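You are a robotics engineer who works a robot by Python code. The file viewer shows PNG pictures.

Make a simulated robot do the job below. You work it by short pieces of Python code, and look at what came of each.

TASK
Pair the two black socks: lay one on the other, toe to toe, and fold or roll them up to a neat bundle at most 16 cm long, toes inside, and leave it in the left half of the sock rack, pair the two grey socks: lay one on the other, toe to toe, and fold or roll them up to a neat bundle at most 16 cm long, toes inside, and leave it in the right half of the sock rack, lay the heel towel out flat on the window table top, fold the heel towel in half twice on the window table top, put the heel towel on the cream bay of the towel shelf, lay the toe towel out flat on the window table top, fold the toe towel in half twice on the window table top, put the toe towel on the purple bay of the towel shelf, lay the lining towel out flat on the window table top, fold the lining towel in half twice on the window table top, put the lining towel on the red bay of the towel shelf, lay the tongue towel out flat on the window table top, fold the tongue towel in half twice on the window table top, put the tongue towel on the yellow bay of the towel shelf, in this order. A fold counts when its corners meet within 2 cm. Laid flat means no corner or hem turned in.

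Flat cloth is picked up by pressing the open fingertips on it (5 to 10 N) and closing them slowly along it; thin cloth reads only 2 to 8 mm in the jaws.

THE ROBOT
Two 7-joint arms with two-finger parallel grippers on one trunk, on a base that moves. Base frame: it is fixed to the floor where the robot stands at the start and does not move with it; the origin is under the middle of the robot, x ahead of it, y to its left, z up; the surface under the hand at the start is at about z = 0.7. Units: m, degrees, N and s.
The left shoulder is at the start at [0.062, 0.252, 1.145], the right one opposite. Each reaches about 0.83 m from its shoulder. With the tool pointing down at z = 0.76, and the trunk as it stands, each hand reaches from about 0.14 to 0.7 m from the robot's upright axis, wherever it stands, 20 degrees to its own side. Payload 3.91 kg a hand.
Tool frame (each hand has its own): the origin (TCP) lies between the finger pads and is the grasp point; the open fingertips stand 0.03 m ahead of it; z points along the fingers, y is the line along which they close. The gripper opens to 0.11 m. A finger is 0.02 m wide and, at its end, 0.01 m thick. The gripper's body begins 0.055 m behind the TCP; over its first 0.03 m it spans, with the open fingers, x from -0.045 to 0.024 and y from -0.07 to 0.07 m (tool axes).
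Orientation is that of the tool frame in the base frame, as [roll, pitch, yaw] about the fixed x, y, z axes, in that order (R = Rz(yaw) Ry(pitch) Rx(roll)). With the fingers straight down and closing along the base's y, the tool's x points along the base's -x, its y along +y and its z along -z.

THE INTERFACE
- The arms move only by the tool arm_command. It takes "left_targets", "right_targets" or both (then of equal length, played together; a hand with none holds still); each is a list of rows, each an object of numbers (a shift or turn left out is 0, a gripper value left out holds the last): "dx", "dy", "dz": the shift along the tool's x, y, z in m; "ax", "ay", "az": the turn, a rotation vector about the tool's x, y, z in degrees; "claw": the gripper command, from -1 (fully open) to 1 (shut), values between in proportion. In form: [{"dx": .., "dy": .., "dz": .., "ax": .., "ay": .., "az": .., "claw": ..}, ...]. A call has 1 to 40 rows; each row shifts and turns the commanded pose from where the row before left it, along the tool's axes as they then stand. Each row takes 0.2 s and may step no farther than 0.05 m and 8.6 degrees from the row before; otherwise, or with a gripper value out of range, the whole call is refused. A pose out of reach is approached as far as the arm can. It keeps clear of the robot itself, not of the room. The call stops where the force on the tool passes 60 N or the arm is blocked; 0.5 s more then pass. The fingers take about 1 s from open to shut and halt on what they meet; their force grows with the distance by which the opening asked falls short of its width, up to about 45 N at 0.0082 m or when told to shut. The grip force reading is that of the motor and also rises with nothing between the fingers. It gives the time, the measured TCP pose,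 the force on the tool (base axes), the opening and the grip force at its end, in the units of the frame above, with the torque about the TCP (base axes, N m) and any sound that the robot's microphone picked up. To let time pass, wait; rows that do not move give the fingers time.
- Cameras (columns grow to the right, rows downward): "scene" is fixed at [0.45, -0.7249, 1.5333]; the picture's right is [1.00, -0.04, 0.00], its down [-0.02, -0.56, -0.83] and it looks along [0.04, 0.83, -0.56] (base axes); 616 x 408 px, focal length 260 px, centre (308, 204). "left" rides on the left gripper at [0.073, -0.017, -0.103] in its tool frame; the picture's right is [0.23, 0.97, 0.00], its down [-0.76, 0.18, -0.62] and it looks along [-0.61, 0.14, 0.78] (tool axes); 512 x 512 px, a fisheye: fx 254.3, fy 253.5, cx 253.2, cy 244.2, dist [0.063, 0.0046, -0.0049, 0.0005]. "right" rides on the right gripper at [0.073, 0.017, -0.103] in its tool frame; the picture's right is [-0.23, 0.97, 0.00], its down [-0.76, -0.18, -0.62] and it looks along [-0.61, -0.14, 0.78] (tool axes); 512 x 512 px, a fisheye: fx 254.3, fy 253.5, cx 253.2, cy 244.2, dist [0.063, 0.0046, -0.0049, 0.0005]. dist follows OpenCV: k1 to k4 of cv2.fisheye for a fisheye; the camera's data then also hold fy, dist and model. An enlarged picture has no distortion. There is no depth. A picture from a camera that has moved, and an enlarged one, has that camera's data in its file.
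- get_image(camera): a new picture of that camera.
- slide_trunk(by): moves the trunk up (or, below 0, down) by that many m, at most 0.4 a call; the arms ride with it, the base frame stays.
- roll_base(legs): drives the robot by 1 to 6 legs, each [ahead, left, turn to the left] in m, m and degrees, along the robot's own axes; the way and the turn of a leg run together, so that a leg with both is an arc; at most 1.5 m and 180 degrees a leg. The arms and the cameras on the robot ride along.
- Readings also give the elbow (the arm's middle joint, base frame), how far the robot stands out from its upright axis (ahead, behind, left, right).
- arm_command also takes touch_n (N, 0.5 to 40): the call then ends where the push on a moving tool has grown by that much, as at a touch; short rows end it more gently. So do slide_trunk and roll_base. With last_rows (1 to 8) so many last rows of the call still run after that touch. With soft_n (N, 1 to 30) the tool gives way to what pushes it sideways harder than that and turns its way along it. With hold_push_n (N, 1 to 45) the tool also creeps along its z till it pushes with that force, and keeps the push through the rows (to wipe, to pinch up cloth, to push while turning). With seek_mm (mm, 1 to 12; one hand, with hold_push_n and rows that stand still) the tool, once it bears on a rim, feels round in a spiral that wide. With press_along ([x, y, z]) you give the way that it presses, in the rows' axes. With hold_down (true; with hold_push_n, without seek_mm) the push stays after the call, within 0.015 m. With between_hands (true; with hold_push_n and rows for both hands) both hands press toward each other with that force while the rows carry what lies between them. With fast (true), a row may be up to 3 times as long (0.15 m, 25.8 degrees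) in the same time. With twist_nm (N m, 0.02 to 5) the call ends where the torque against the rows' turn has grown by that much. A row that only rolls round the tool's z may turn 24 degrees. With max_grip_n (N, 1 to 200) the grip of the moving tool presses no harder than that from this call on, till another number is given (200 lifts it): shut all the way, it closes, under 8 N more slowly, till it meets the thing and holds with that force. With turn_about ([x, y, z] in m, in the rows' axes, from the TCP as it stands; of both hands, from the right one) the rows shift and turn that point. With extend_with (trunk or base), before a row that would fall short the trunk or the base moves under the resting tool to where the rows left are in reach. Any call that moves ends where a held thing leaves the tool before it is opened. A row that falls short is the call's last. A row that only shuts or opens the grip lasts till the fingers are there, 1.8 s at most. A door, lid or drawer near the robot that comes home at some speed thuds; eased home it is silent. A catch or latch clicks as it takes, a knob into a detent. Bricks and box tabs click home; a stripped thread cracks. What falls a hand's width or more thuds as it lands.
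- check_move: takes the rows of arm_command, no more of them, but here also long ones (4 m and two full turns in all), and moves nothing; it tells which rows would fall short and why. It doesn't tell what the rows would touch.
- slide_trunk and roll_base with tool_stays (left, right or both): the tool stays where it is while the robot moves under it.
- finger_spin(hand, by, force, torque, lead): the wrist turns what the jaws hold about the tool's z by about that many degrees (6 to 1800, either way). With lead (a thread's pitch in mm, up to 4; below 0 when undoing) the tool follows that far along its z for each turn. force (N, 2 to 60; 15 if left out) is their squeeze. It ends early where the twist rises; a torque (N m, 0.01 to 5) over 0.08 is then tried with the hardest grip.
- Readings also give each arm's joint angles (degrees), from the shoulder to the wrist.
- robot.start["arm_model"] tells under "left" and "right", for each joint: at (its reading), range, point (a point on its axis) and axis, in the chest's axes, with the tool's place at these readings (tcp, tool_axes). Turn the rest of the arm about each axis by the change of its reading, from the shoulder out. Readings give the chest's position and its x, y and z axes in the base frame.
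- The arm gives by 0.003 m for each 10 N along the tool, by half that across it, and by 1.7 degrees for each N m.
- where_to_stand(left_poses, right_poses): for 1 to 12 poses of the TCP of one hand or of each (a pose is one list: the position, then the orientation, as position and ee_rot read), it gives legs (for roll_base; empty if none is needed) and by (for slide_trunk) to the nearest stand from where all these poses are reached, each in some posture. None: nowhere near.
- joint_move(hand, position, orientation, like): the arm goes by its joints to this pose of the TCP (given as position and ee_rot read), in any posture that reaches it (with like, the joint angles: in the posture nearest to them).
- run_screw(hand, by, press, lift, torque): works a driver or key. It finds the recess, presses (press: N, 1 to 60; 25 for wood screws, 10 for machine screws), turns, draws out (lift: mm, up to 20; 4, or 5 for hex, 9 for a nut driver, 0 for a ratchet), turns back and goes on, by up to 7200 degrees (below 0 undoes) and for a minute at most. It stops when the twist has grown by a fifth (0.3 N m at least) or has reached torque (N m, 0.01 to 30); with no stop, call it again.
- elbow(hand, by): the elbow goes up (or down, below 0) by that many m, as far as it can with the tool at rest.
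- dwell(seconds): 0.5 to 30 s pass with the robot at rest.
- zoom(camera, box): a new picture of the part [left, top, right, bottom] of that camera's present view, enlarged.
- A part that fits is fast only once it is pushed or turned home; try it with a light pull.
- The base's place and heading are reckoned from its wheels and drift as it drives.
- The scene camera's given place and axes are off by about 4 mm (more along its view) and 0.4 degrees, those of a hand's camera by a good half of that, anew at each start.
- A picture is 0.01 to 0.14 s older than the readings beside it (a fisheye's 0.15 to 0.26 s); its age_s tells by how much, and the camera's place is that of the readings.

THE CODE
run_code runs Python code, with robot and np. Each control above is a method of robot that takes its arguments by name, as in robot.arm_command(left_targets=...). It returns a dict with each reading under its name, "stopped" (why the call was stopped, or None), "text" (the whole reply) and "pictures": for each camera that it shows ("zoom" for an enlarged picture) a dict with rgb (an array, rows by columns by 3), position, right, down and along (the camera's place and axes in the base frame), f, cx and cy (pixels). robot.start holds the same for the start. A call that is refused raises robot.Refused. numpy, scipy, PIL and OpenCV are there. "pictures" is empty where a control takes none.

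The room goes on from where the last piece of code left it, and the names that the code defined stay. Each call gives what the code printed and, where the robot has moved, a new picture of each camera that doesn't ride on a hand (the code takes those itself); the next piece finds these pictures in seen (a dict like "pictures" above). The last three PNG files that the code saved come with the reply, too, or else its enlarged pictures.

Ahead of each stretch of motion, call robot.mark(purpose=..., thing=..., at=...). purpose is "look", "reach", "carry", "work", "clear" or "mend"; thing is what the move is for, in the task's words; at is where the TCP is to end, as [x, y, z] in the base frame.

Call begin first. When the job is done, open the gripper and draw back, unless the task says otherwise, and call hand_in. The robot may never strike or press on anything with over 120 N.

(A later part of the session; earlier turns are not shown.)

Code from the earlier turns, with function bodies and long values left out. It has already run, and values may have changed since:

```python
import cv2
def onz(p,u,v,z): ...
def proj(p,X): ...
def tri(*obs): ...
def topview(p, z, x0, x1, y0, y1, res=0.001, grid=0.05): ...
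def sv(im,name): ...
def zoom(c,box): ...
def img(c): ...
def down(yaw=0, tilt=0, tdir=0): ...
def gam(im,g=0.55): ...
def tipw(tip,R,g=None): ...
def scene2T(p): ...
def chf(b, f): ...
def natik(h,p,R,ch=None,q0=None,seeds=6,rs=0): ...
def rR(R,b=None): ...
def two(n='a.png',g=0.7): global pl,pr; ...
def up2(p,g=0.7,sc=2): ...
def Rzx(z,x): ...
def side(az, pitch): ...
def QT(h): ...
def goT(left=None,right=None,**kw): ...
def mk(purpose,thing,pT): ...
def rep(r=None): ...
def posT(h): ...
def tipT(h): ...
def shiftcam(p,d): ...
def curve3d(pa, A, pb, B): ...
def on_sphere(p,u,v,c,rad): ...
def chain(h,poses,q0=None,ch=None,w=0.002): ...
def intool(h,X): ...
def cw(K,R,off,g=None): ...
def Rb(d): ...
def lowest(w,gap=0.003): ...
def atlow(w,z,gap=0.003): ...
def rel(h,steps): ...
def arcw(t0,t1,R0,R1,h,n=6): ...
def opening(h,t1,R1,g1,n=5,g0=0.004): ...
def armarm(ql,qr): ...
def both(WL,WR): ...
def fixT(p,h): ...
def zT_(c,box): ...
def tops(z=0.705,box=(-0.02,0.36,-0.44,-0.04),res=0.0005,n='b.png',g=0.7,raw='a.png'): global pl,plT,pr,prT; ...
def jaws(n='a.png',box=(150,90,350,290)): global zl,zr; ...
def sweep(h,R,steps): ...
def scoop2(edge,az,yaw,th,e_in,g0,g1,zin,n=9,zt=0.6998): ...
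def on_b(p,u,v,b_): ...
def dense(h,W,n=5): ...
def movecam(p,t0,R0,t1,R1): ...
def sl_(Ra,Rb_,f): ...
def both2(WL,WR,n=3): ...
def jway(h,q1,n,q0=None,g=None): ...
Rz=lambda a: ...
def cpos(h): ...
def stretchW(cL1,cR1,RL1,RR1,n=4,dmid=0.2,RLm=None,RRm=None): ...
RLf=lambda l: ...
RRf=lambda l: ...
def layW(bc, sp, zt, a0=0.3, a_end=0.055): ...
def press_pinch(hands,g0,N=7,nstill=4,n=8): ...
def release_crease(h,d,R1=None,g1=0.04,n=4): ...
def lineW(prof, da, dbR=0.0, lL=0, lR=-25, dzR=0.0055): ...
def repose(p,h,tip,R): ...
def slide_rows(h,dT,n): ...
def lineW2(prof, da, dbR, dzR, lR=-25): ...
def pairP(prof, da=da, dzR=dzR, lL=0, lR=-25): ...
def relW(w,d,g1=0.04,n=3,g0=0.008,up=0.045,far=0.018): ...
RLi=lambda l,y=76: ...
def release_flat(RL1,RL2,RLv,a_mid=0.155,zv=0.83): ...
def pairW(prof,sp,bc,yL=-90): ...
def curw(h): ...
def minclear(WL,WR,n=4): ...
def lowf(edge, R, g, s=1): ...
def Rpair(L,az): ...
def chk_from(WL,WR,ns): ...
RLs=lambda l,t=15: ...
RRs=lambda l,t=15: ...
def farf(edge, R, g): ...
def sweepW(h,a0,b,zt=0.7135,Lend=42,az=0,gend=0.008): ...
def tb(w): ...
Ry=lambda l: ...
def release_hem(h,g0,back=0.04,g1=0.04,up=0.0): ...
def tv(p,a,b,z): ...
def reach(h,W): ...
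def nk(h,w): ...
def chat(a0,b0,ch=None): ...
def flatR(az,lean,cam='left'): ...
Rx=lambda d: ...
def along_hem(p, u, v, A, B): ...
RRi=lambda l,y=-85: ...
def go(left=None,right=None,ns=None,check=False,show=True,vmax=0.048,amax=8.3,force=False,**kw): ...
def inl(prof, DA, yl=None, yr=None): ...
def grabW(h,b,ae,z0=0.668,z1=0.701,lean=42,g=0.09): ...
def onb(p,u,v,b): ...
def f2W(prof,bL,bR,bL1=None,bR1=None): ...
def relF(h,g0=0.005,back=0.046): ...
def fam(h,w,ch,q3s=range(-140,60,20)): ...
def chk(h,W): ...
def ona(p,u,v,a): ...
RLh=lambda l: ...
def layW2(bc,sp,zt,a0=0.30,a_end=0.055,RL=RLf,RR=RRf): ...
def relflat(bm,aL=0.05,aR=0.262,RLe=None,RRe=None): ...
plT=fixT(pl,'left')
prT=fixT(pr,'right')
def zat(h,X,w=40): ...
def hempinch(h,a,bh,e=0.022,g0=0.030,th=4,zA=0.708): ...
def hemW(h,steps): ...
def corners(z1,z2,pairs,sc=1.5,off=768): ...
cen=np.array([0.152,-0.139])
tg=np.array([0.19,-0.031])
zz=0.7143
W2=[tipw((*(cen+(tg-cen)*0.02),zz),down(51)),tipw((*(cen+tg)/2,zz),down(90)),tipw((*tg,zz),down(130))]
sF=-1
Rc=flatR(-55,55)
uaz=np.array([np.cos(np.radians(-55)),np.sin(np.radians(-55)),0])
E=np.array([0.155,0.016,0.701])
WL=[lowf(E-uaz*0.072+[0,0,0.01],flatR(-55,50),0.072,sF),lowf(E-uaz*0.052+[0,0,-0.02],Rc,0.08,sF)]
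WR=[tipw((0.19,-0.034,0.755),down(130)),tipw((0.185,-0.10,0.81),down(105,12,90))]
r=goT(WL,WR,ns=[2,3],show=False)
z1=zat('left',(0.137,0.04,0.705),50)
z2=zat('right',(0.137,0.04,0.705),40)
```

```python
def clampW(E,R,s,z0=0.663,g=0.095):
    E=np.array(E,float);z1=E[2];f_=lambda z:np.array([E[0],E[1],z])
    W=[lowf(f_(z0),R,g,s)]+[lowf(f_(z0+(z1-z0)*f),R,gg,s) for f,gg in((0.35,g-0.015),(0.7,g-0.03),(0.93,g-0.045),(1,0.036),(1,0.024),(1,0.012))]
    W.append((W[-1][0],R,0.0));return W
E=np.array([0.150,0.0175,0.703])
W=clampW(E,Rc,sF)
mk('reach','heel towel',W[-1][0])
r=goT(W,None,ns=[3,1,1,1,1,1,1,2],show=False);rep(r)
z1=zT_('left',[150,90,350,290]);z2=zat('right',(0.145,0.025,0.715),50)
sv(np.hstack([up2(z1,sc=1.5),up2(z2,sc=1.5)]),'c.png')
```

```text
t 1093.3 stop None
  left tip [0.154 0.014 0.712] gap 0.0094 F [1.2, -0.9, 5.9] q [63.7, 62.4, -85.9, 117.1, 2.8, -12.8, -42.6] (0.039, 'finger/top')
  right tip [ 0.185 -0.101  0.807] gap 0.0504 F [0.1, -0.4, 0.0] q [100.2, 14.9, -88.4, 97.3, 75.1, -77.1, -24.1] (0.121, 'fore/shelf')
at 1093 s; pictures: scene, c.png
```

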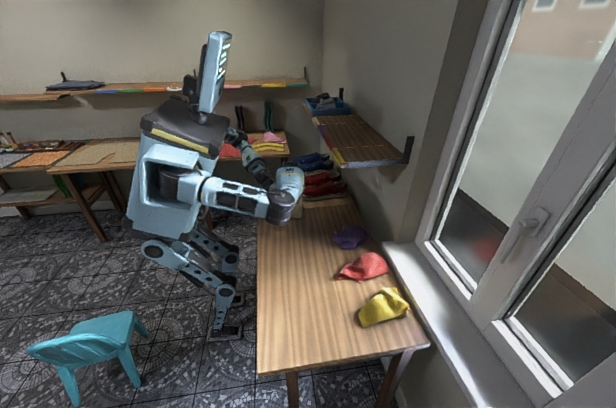

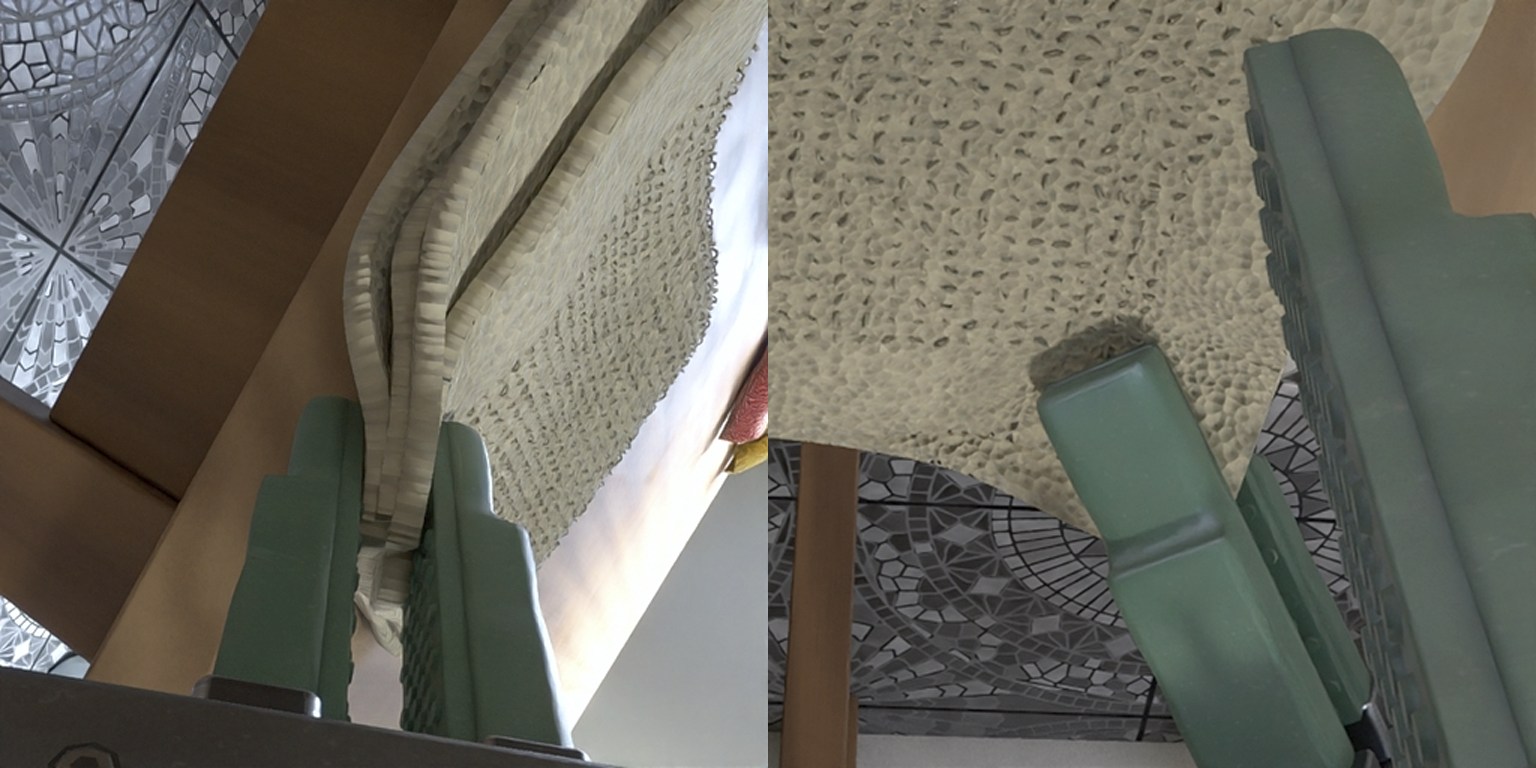

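```python
def fw(L): return [tipw(p[:3],flatR(p[3],p[4])) for p in L]
C1=fw([(0.168,-0.007,0.755,-55,52),(0.195,-0.04,0.87,-50,48),(0.21,-0.01,1.0,-30,50)])
C2=fw([(0.225,0.06,1.15,0,56),(0.26,0.12,1.29,25,60),(0.37,0.175,1.305,40,57),(0.475,0.222,1.295,45,54)])
WR=[tipw((0.20,-0.17,0.83),down(100,10,90)),tipw((0.23,-0.27,0.85),down(70,0,90)),tipw((0.25,-0.31,0.86),down(40,0,90))]
goT(C1,WR,ns=[3,4,4],check=True);both2(C1+C2,WR+[WR[-1]]*4,2)
```

```text
[3, 4, 4] every row is in reach
0.0 0.0 (0.155, 'body', 'body') [ 72  62 -92 121  11 -18 -46] (0.043, 'finger/top') [102  20 -87 100  77 -79 -24] (0.11, 'fore/shelf')
0.0 0.0 (0.167, 'body', 'body') [ 79  61 -95 123  18 -23 -48] (0.058, 'finger/top') [103  24 -86 102  79 -81 -24] (0.1, 'fore/shelf')
0.0 0.0 (0.16, 'body', 'body') [ 88  60 -94 130  28 -34 -48] (0.112, 'finger/top') [105  29 -86 102  80 -85 -12] (0.086, 'fore/shelf')
0.0 0.0 (0.169, 'body', 'body') [ 97  57 -91 133  39 -44 -47] (0.171, 'finger/top') [106  32 -86 101  81 -90  -3] (0.068, 'fore/shelf')
0.0 0.0 (0.194, 'finger', 'body') [103  58 -86 140  42 -57 -36] (0.161, 'body/shelf') [106  34 -85 100  81 -90   9] (0.057, 'fore/shelf')
0.0 0.0 (0.236, 'finger', 'body') [111  57 -80 142  48 -69 -27] (0.149, 'finger/shelf') [106  36 -84  99  81 -91  21] (0.046, 'fore/shelf')
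0.0 0.0 (0.278, 'body', 'fore') [120  55 -74 143  55 -85 -16] (0.135, 'finger/shelf') [106  36 -84  99  81 -91  21] (0.046, 'fore/shelf')
0.0 0.0 (0.31, 'body', 'fore') [130  51 -70 138  61 -99  -9] (0.147, 'finger/shelf') [106  36 -84  99  81 -91  21] (0.046, 'fore/shelf')
0.0 0.0 (0.326, 'body', 'fore') [ 138   46  -70  128   63 -110   -9] (0.168, 'finger/shelf') [106  36 -84  99  81 -91  21] (0.046, 'fore/shelf')
0.0 0.0 (0.355, 'body', 'fore') [ 149   42  -76  114   63 -115  -10] (0.202, 'finger/shelf') [106  36 -84  99  81 -91  21] (0.046, 'fore/shelf')
0.0 0.0 (0.367, 'body', 'fore') [ 149   39  -80  100   58 -112  -14] (0.183, 'finger/shelf') [106  36 -84  99  81 -91  21] (0.046, 'fore/shelf')
0.0 0.0 (0.39, 'body', 'fore') [ 148   33  -84   82   53 -109  -18] (0.17, 'finger/srack') [106  36 -84  99  81 -91  21] (0.046, 'fore/shelf')
0.0 0.0 (0.414, 'fore', 'fore') [ 147   28  -86   66   51 -102  -24] (0.15, 'finger/srack') [106  36 -84  99  81 -91  21] (0.046, 'fore/shelf')
0.0 0.0 (0.426, 'fore', 'fore') [145  18 -88  41  50 -92 -32] (0.13, 'body/wall') [106  36 -84  99  81 -91  21] (0.046, 'fore/shelf')
at 1093 s; pictures: scene
```

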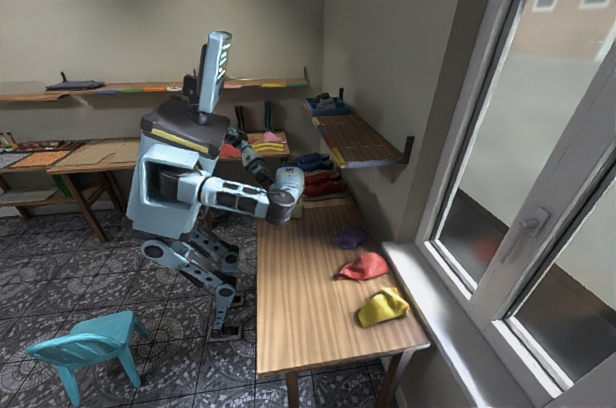

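```python
C1=fw([(0.168,-0.007,0.755,-55,52),(0.205,-0.045,0.87,-50,48),(0.232,-0.02,0.99,-30,52)])
WR=[tipw((0.19,-0.16,0.825),down(100,10,90)),tipw((0.21,-0.25,0.84),down(85,5,90)),tipw((0.22,-0.29,0.84),down(70,0,90))]
mk('carry','heel towel',C1[-1][0])
r=goT(C1,WR,ns=[3,4,4],show=False);rep(r)
two() if False else None
pl=img('left');pr=img('right');plT=fixT(pl,'left');prT=fixT(pr,'right')
sv(cv2.resize(gam(np.hstack([pl['rgb'],pr['rgb']]),0.7),None,fx=1.5,fy=1.5,interpolation=cv2.INTER_CUBIC),'a.png')
pS=zoom('scene',[240,110,370,240]);sv(up2(pS,sc=1.5),'b.png')
```

```text
t 1096.0 stop None
  left tip [ 0.231 -0.022  0.984] gap 0.0085 F [0.2, -0.4, -0.6] q [109.1, 54.0, -83.3, 138.8, 42.1, -66.2, -26.5] (0.136, 'body/shelf')
  right tip [ 0.218 -0.29   0.841] gap 0.0504 F [-0.6, 0.1, 0.2] q [104.3, 36.3, -85.8, 104.9, 79.2, -89.5, -2.4] (0.081, 'fore/shelf')
at 1096 s; pictures: scene, a.png, b.png
```

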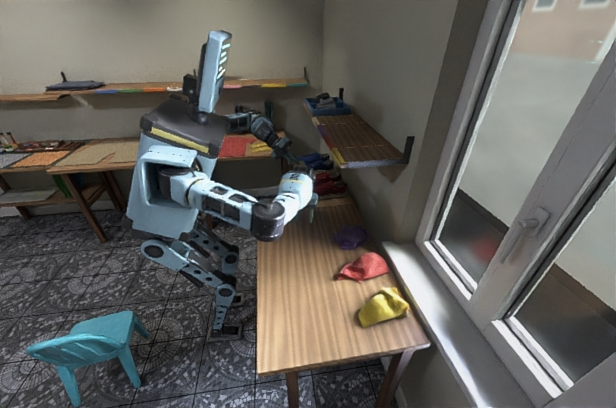

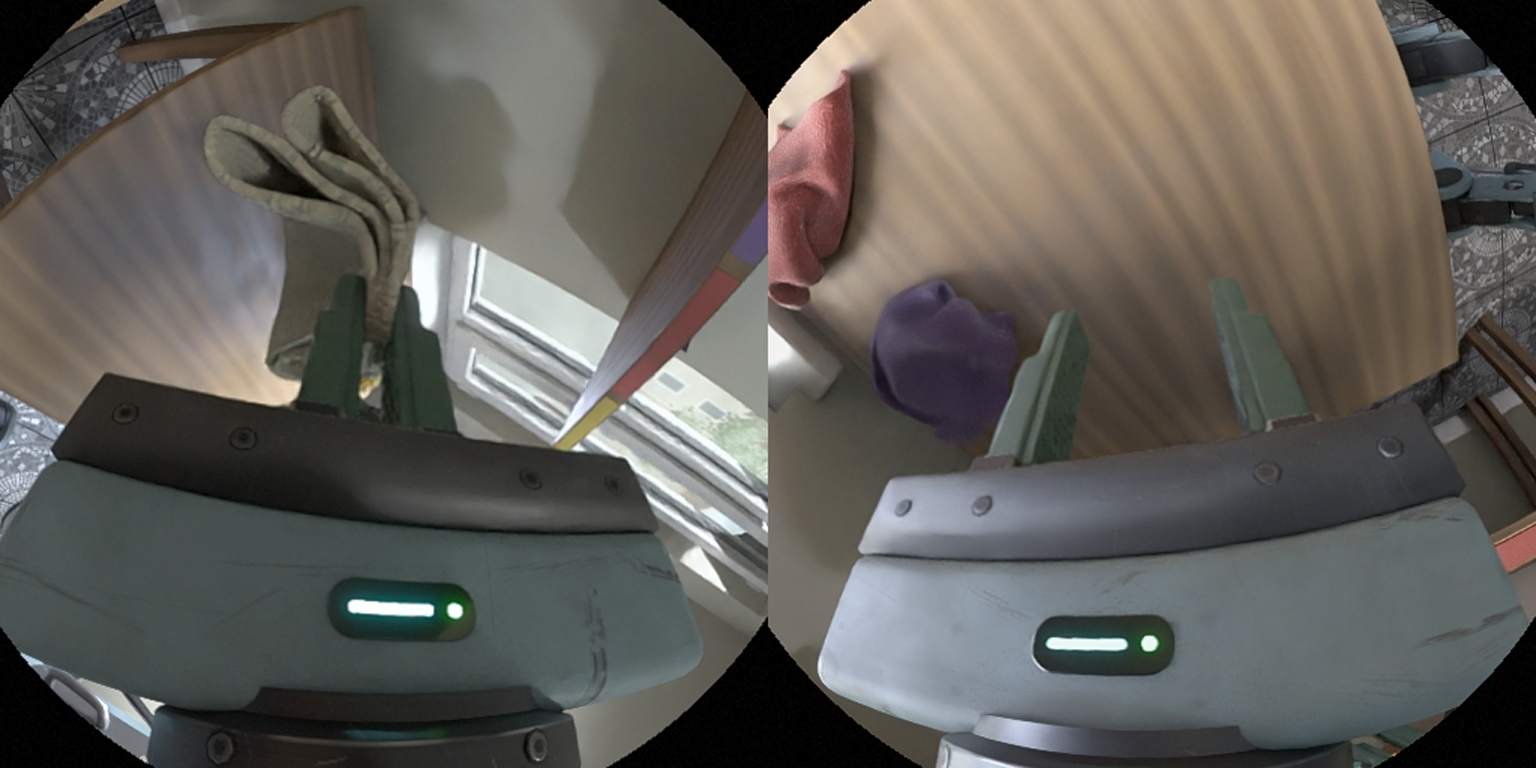

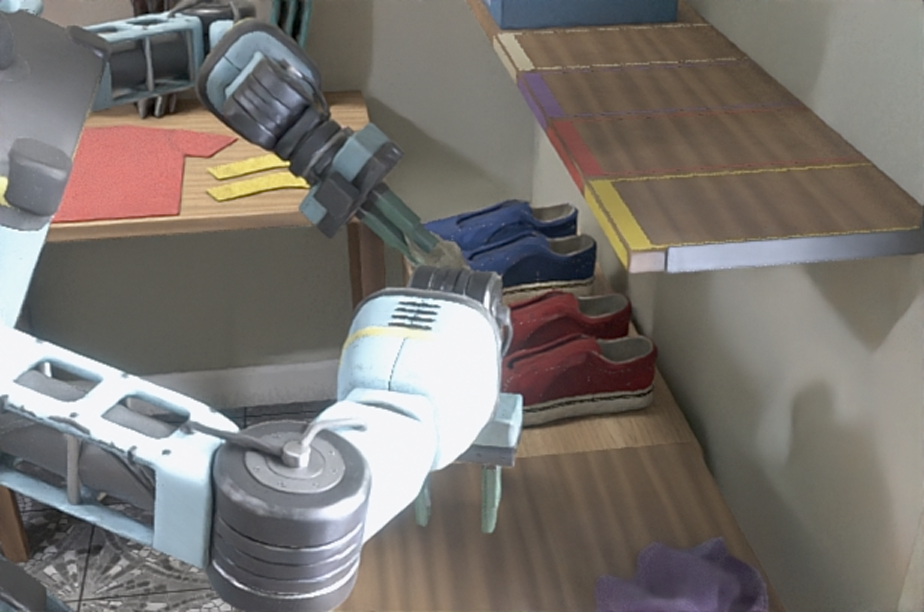

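```python
C2=fw([(0.25,0.05,1.14,-5,58),(0.275,0.115,1.285,20,63),(0.37,0.172,1.305,38,58),(0.47,0.22,1.30,45,54)])
both2(C2,None,2)
goT(C2,None,ns=[5,5,4,4],check=True)
```

```text
0.0 0 (0.243, 'body', 'fore') [118  54 -77 140  49 -79 -19] (0.114, 'finger/shelf') [104  36 -86 105  79 -90  -2] (0.081, 'fore/shelf')
0.0 0 (0.276, 'body', 'fore') [127  53 -72 137  55 -91 -14] (0.121, 'finger/shelf') [104  36 -86 105  79 -90  -2] (0.081, 'fore/shelf')
0.0 0 (0.302, 'body', 'fore') [ 136   48  -71  128   58 -103  -13] (0.147, 'finger/shelf') [104  36 -86 105  79 -90  -2] (0.081, 'fore/shelf')
0.0 0 (0.339, 'body', 'fore') [ 143   43  -72  116   57 -112  -14] (0.189, 'finger/shelf') [104  36 -86 105  79 -90  -2] (0.081, 'fore/shelf')
0.0 0 (0.358, 'body', 'fore') [ 144   40  -75  102   53 -112  -17] (0.177, 'finger/shelf') [104  36 -86 105  79 -90  -2] (0.081, 'fore/shelf')
0.0 0 (0.386, 'body', 'fore') [ 145   34  -79   85   49 -110  -20] (0.172, 'finger/srack') [104  36 -86 105  79 -90  -2] (0.081, 'fore/shelf')
0.0 0 (0.412, 'fore', 'fore') [ 144   29  -81   68   47 -104  -25] (0.154, 'finger/srack') [104  36 -86 105  79 -90  -2] (0.081, 'fore/shelf')
0.0 0 (0.425, 'fore', 'fore') [143  19 -83  44  45 -95 -32] (0.135, 'body/wall') [104  36 -86 105  79 -90  -2] (0.081, 'fore/shelf')
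[5, 5, 4, 4] every row is in reach
at 1096 s; pictures: scene
```

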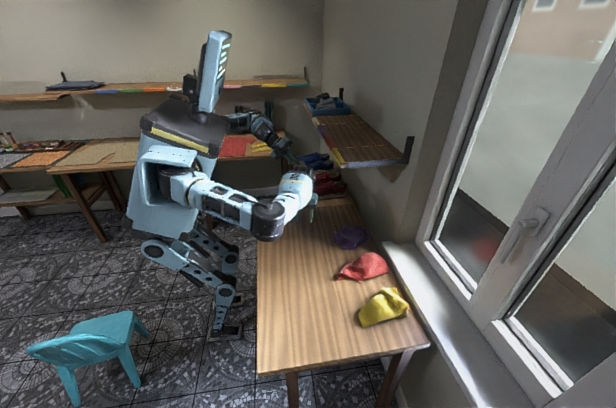

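```python
mk('carry','heel towel',C2[-1][0])
r=goT(C2,None,ns=[5,5,4,4],show=False);rep(r)
def look1(h='left',sbox=[280,70,380,170]):
    global pl,plT,pS,pST
    pl=img(h);plT=fixT(pl,h);pS=zoom('scene',sbox);pST=scene2T(pS)
    sv(cv2.resize(gam(pl['rgb'],0.7),None,fx=2,fy=2,interpolation=cv2.INTER_CUBIC),'a.png');sv(up2(pS,sc=1.5),'b.png')
look1()
```

```text
t 1100.4 stop None
  left tip [0.472 0.224 1.303] gap 0.0084 F [0.3, -0.6, -0.4] q [144.8, 19.0, -84.5, 41.9, 47.3, -93.7, -33.2] (0.134, 'body/wall')
  right tip [ 0.218 -0.29   0.841] gap 0.0504 F [-0.2, -0.7, -0.2] q [104.6, 36.3, -85.6, 105.1, 79.4, -89.7, -2.4] (0.081, 'fore/shelf')
at 1101 s; pictures: scene, a.png, b.png
```

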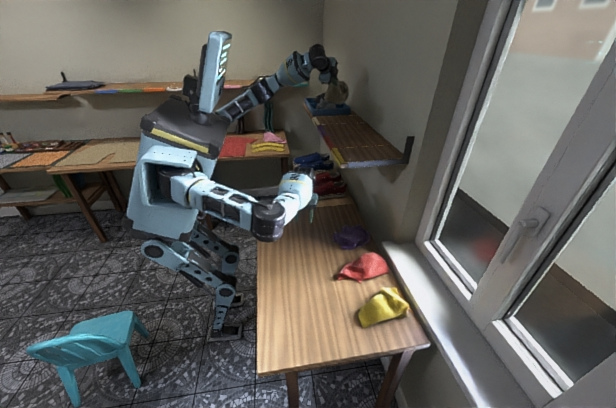

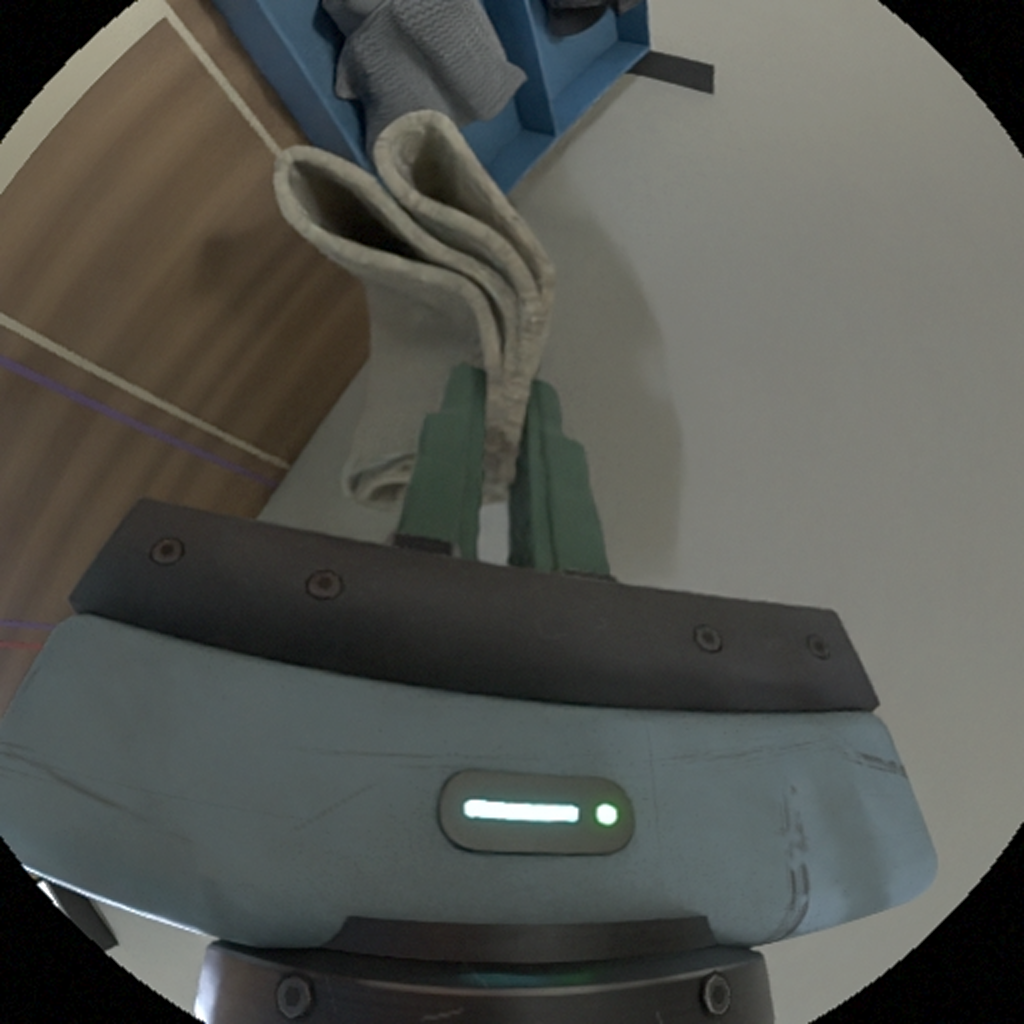

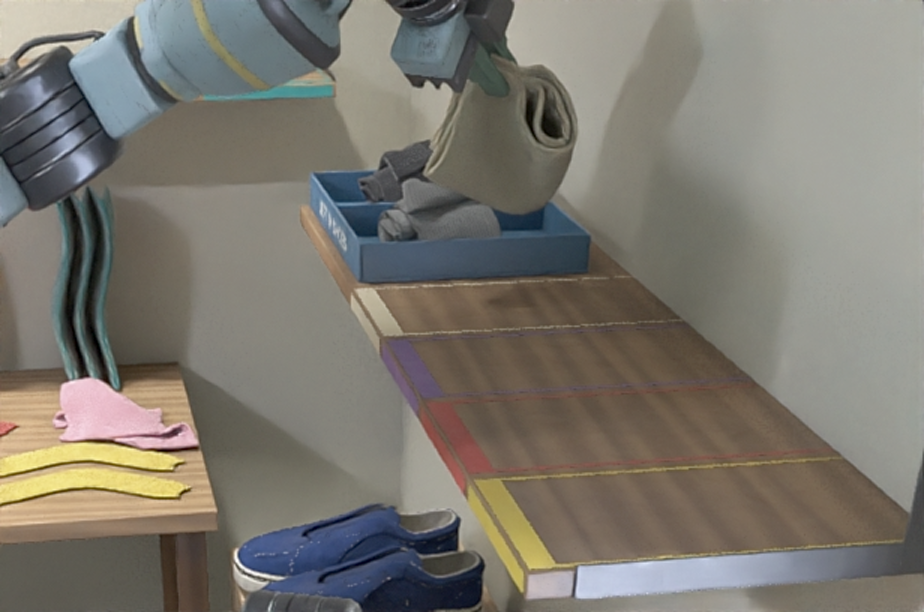

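```python
print('bay',[onz(plT,u/2,v/2,1.119).round(3) for u,v in[(166,12),(278,152),(5,320),(287,467),(5,360),(272,484)]])
print('bayS',[onz(pST,u/1.5,v/1.5,1.119).round(3) for u,v in[(355,290),(632,277),(383,337),(682,320)]])
print(tri((plT,280/2,170/2),(pST,425/1.5,175/1.5)),tri((plT,348/2,485/2),(pST,550/1.5,147/1.5)))
print([onb(pST,520/1.5,213/1.5,b).round(3) for b in(0.2,0.22,0.24,0.26)],proj(pST,tipT('left'))*1.5)
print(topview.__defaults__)
sv(gam(topview(plT,1.119,0.33,0.63,0.04,0.42,res=0.0005),0.7),'c.png')
```

```text
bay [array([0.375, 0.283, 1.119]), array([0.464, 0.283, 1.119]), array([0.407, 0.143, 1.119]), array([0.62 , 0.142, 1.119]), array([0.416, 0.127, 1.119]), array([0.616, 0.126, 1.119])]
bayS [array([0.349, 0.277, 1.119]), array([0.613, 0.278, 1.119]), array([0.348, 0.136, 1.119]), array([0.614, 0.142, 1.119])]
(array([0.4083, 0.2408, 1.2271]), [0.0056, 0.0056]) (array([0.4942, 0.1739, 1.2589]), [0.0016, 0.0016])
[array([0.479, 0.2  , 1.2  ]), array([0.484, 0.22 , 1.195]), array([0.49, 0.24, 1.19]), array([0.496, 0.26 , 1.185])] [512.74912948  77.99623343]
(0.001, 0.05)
at 1101 s; pictures: c.png
```

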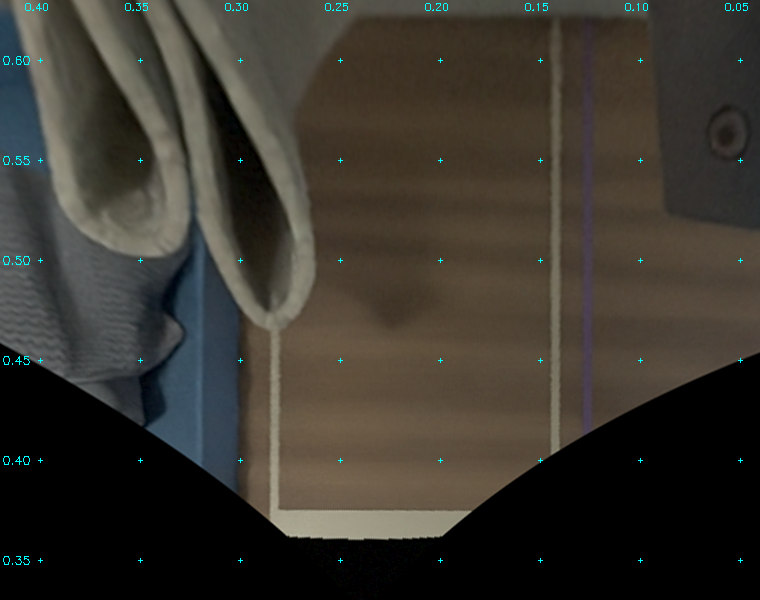

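```python
C3=fw([(0.487,0.242,1.245,45,50),(0.463,0.221,1.222,45,47),(0.436,0.197,1.196,45,45)])
mk('carry','heel towel',C3[-1][0])
r=goT(C3,None,ns=[3,2,3],show=False);rep(r)
look1()
```

```text
t 1103.6 stop None
  left tip [0.434 0.197 1.195] gap 0.0084 F [0.3, 0.0, -0.7] q [135.0, 29.0, -80.1, 67.0, 50.9, -104.1, -18.2] (0.078, 'finger/shelf')
  right tip [ 0.218 -0.29   0.841] gap 0.0504 F [0.8, 0.4, 0.1] q [104.6, 36.3, -85.6, 105.1, 79.4, -89.7, -2.4] (0.081, 'fore/shelf')
at 1104 s; pictures: scene, a.png, b.png
```

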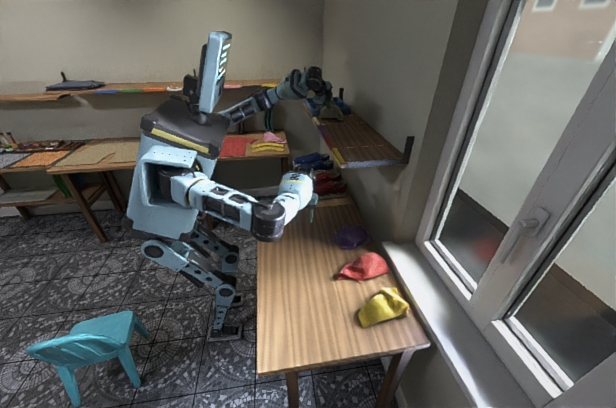

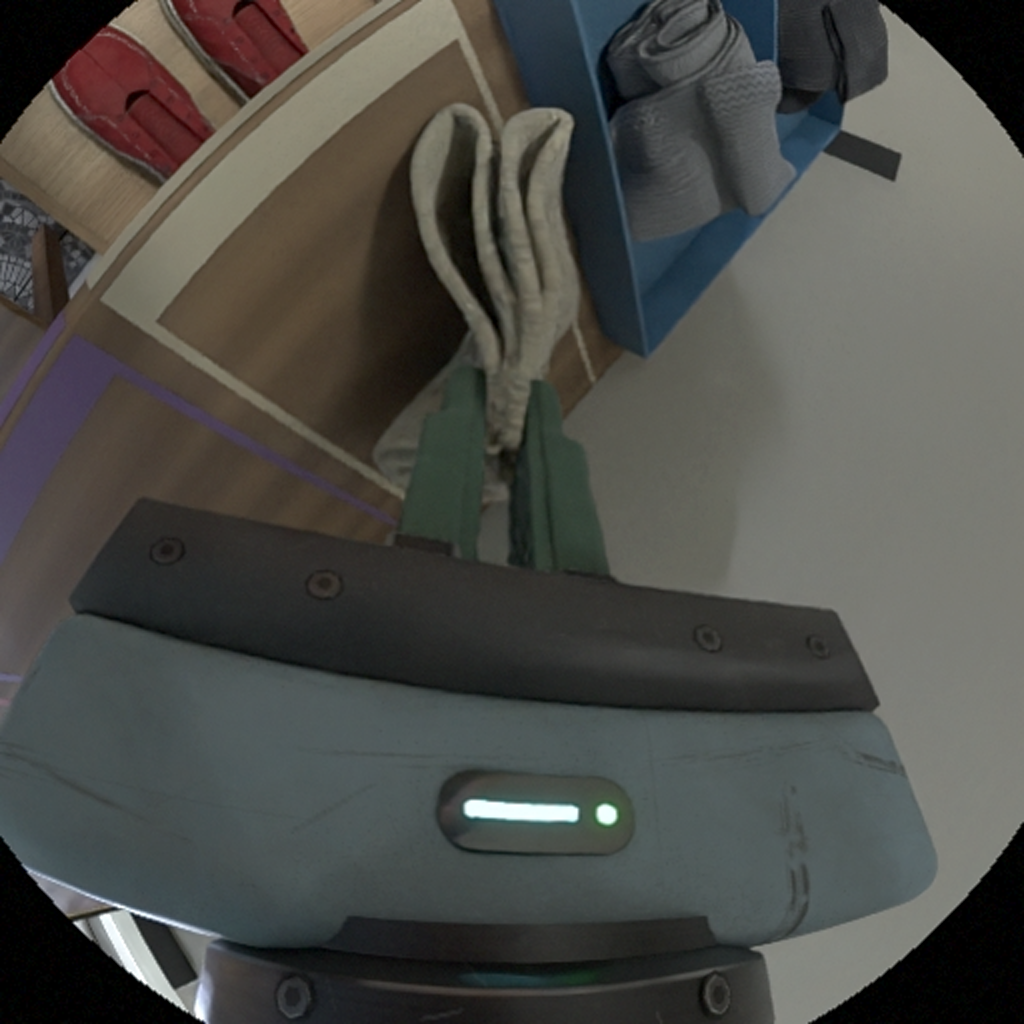

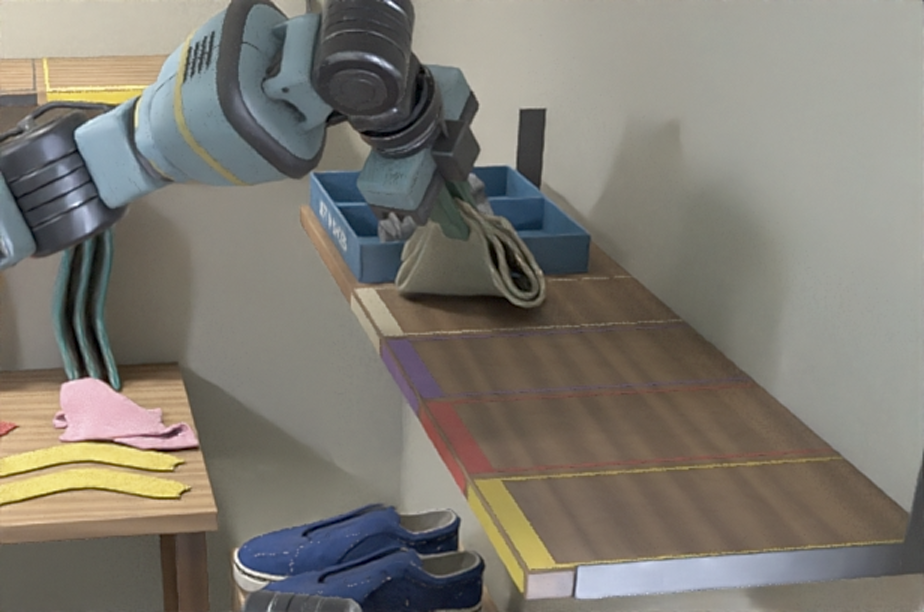

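```python
C4=fw([(0.420,0.181,1.166,45,45),(0.411,0.171,1.142,45,46),(0.409,0.169,1.133,45,46)])
mk('carry','heel towel',C4[-1][0])
r=goT(C4,None,ns=[2,2,1],show=False);rep(r)
look1()
sv(gam(topview(plT,1.125,0.33,0.63,0.04,0.42,res=0.0005),0.7),'c.png')
```

```text
t 1105.2 stop None
  left tip [0.411 0.167 1.135] gap 0.009 F [0.0, 0.8, 5.5] q [129.2, 33.0, -81.2, 82.7, 50.0, -106.4, -6.7] (0.017, 'finger/shelf')
  right tip [ 0.218 -0.29   0.841] gap 0.0504 F [0.3, 1.2, 1.0] q [104.5, 36.3, -85.7, 105.0, 79.3, -89.5, -2.5] (0.081, 'fore/shelf')
at 1105 s; pictures: scene, a.png, b.png, c.png
```

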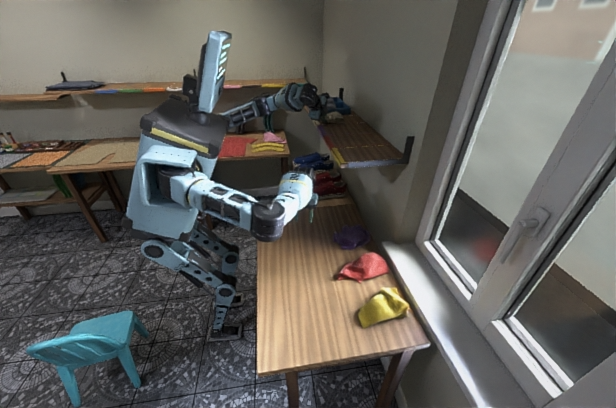

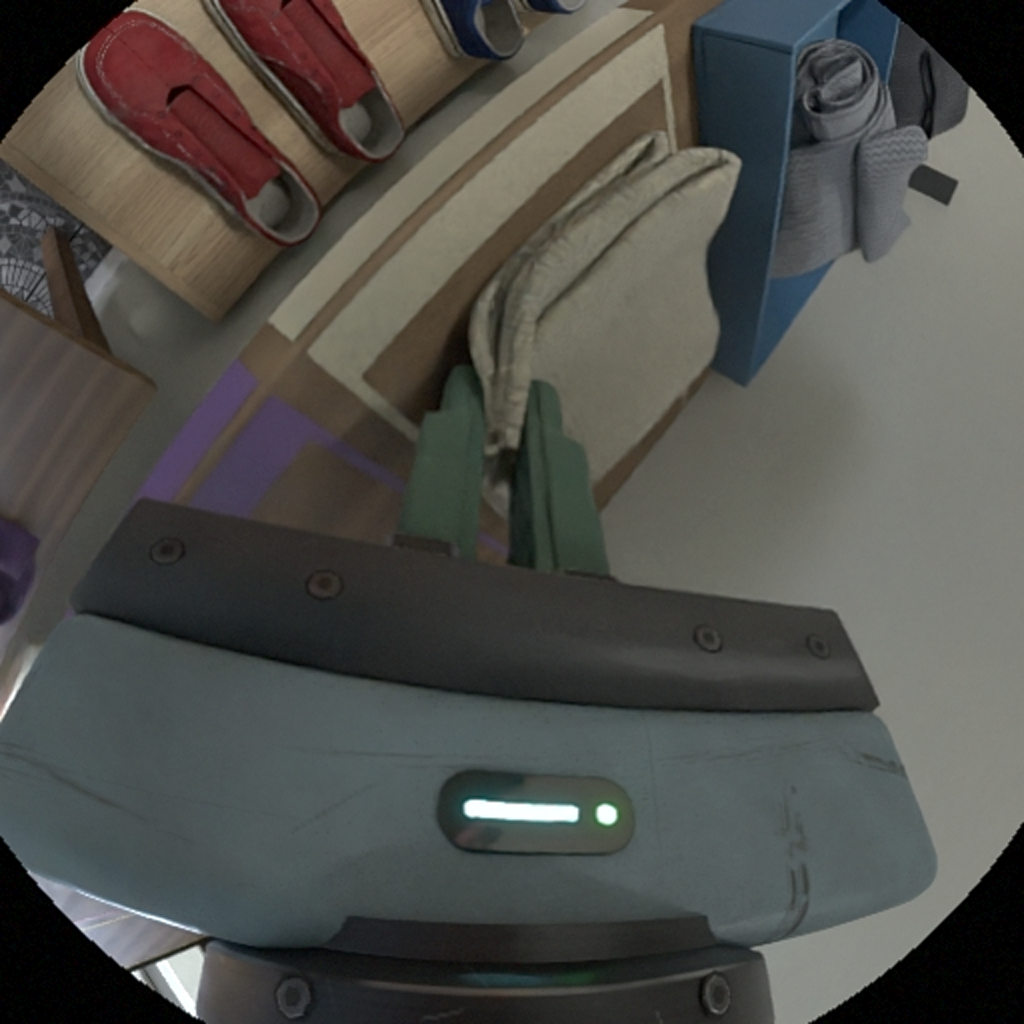

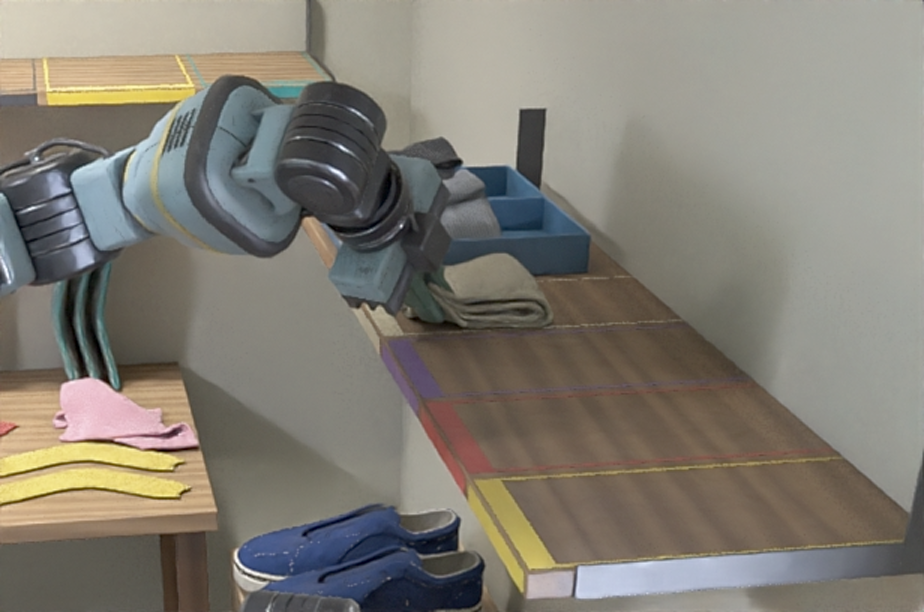

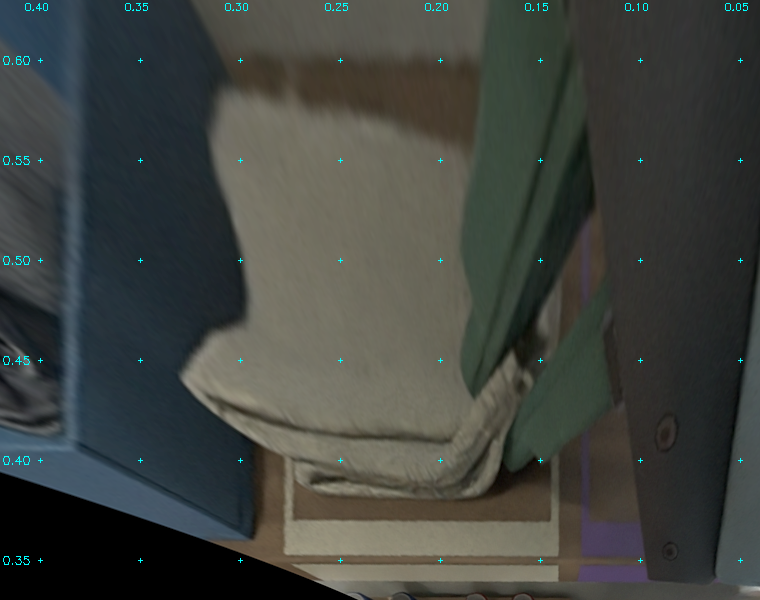

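```python
def relS(h,az,lean,g0=0.009,back=0.046,cam='left',dz=0.0):
    R=QT(h);y=R.apply([0,1,0]);s=1 if y[2]<0 else -1;e=tipT(h)+s*y*g0/2+[0,0,dz];d=-np.array([np.cos(np.radians(az)),np.sin(np.radians(az)),0]);u=np.array([0,0,1.]);f=lambda l:flatR(az,l,cam)
    return [lowf(e+d*0.001,R,0.018,s),lowf(e+d*0.003,R,0.028,s),lowf(e+d*(back-0.004),f(lean),0.036,s),lowf(e+d*(back+0.01)+u*0.012,f(lean),0.044,s),lowf(e+d*(back+0.02)+u*0.05,f(lean+2),0.05,s)]
W=relS('left',45,46,dz=0.001)
both2(W,None,1)
mk('clear','heel towel',W[-1][0])
r=goT(W,None,ns=[1,1,1,1,2],show=False);rep(r)
look1()
z1=zat('left',(0.39,0.15,1.13),50);pS2=zoom('scene',[312,103,352,133]);pS2T=scene2T(pS2)
sv(np.hstack([up2(z1,sc=1.5),cv2.resize(up2(pS2,sc=1.5),(768*616//408,768))[:,:768+0]]),'c.png')
```

```text
0.0 0 (0.323, 'fore', 'fore') [ 130   32  -81   82   50 -106   -7] (0.022, 'finger/shelf') [104  36 -86 105  79 -90  -2] (0.081, 'fore/shelf')
0.0 0 (0.326, 'fore', 'fore') [ 130   32  -81   81   50 -106   -8] (0.024, 'finger/shelf') [104  36 -86 105  79 -90  -2] (0.081, 'fore/shelf')
0.0 0 (0.302, 'body', 'fore') [ 130   32  -80   86   52 -111   -4] (0.029, 'finger/shelf') [104  36 -86 105  79 -90  -2] (0.081, 'fore/shelf')
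0.0 0 (0.298, 'body', 'fore') [ 132   31  -80   87   53 -113   -3] (0.043, 'finger/shelf') [104  36 -86 105  79 -90  -2] (0.081, 'fore/shelf')
0.0 0 (0.306, 'body', 'fore') [ 136   29  -80   85   54 -115   -5] (0.083, 'finger/shelf') [104  36 -86 105  79 -90  -2] (0.081, 'fore/shelf')
t 1106.8 stop None
  left tip [0.373 0.131 1.196] gap 0.0503 F [0.5, 0.1, 0.3] q [145.5, 29.7, -94.4, 85.1, 64.7, -107.2, -0.1] (0.079, 'finger/shelf')
  right tip [ 0.218 -0.29   0.841] gap 0.0504 F [-0.4, -0.2, -0.5] q [104.5, 36.3, -85.7, 105.0, 79.3, -89.6, -2.4] (0.081, 'fore/shelf')
at 1107 s; pictures: scene, a.png, b.png, c.png
```

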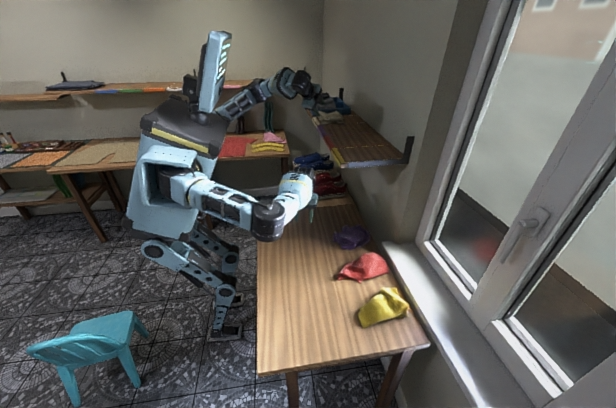

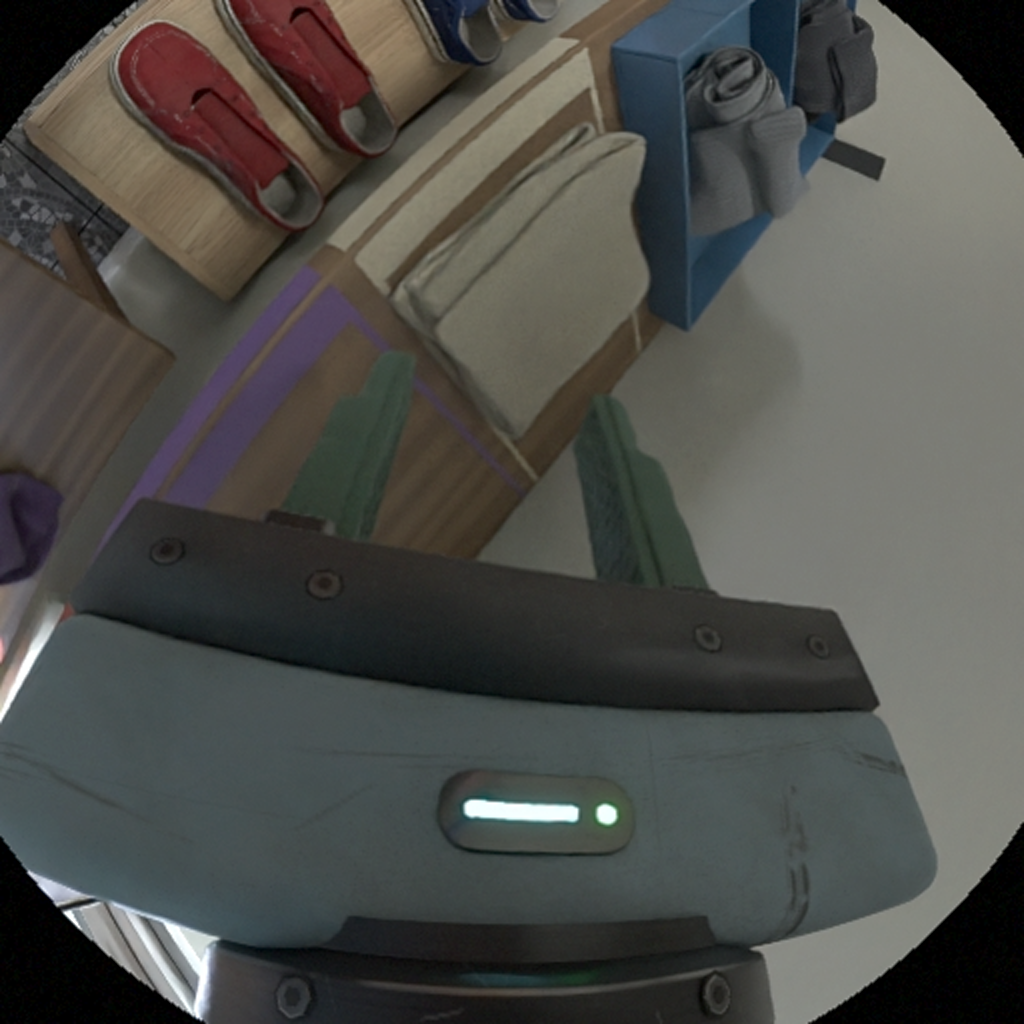

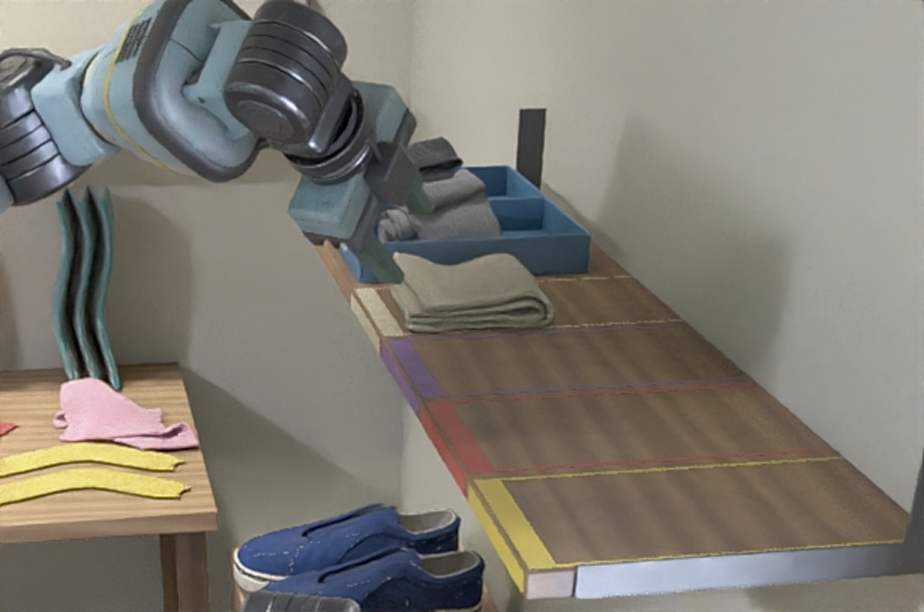

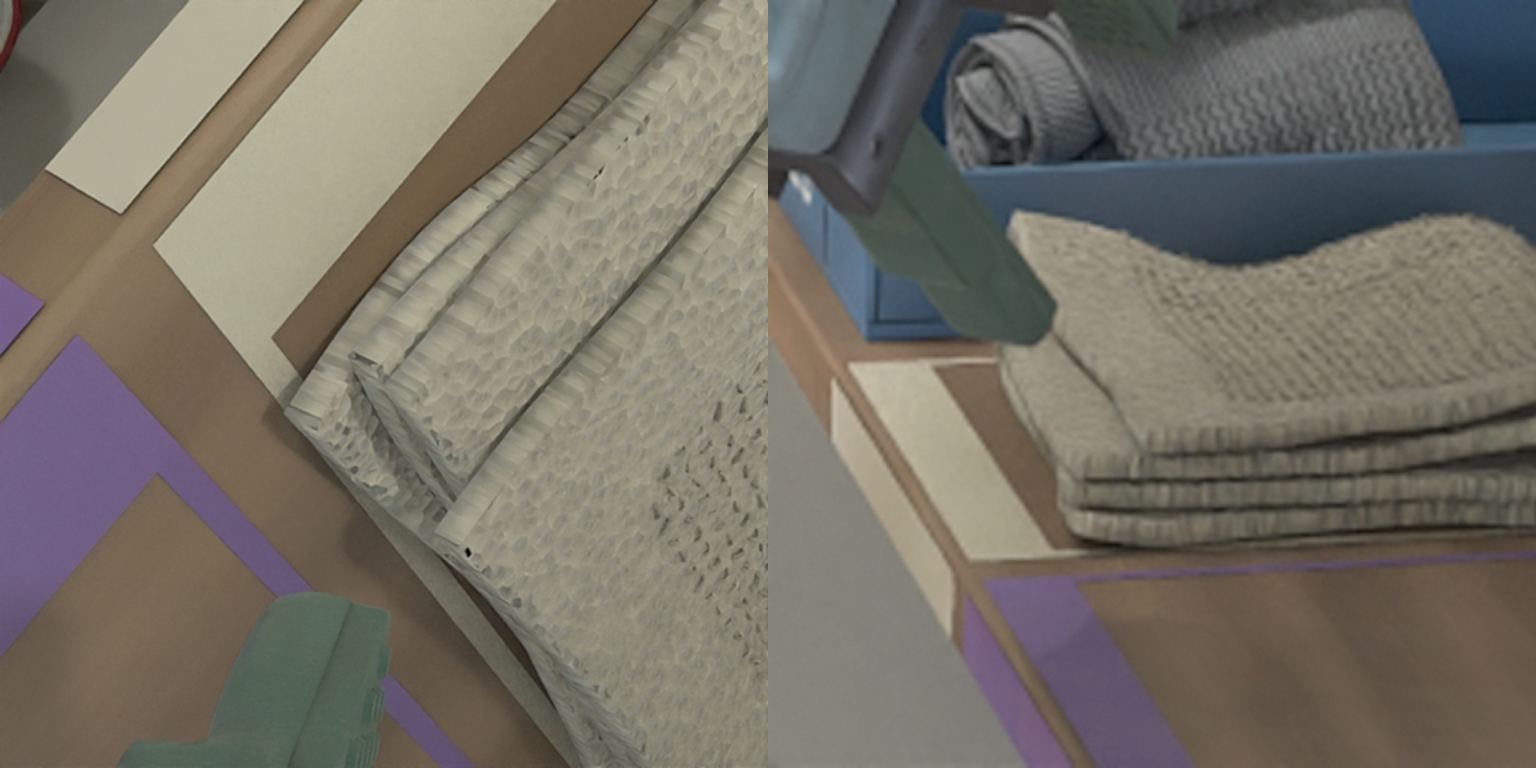

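```python
s_=768/408
C=[]
for (u,v),(u2,v2) in [((297,408),(1068,525)),((362,360),(1068,492)),((392,378),(1073,465)),((455,535),(1148,440))]:
    X,e=tri((z1,u/1.5,v/1.5),(pS2T,(u2-768)/s_,v2/s_));C.append(X);print(X,e)
C=np.array(C);print(np.round(np.linalg.norm(C[:,None,:2]-C[None,:,:2],axis=-1),3))
z2=zat('right',(0.44,-0.29,0.72),75);sv(up2(z2,g=0.55,sc=2),'a.png')
pS=zoom('scene',[320,210,390,265]);pST=scene2T(pS);sv(up2(pS,g=0.55,sc=2),'b.png')
```

```text
[0.3727 0.1405 1.1273] [0.0038, 0.0038]
[0.3736 0.1491 1.1307] [0.0028, 0.0028]
[0.3742 0.1491 1.1358] [0.0024, 0.0024]
[0.3883 0.1418 1.1431] [0.0032, 0.0032]
[[0.    0.009 0.009 0.016]
 [0.009 0.    0.001 0.016]
 [0.009 0.001 0.    0.016]
 [0.016 0.016 0.016 0.   ]]
at 1107 s; pictures: a.png, b.png
```

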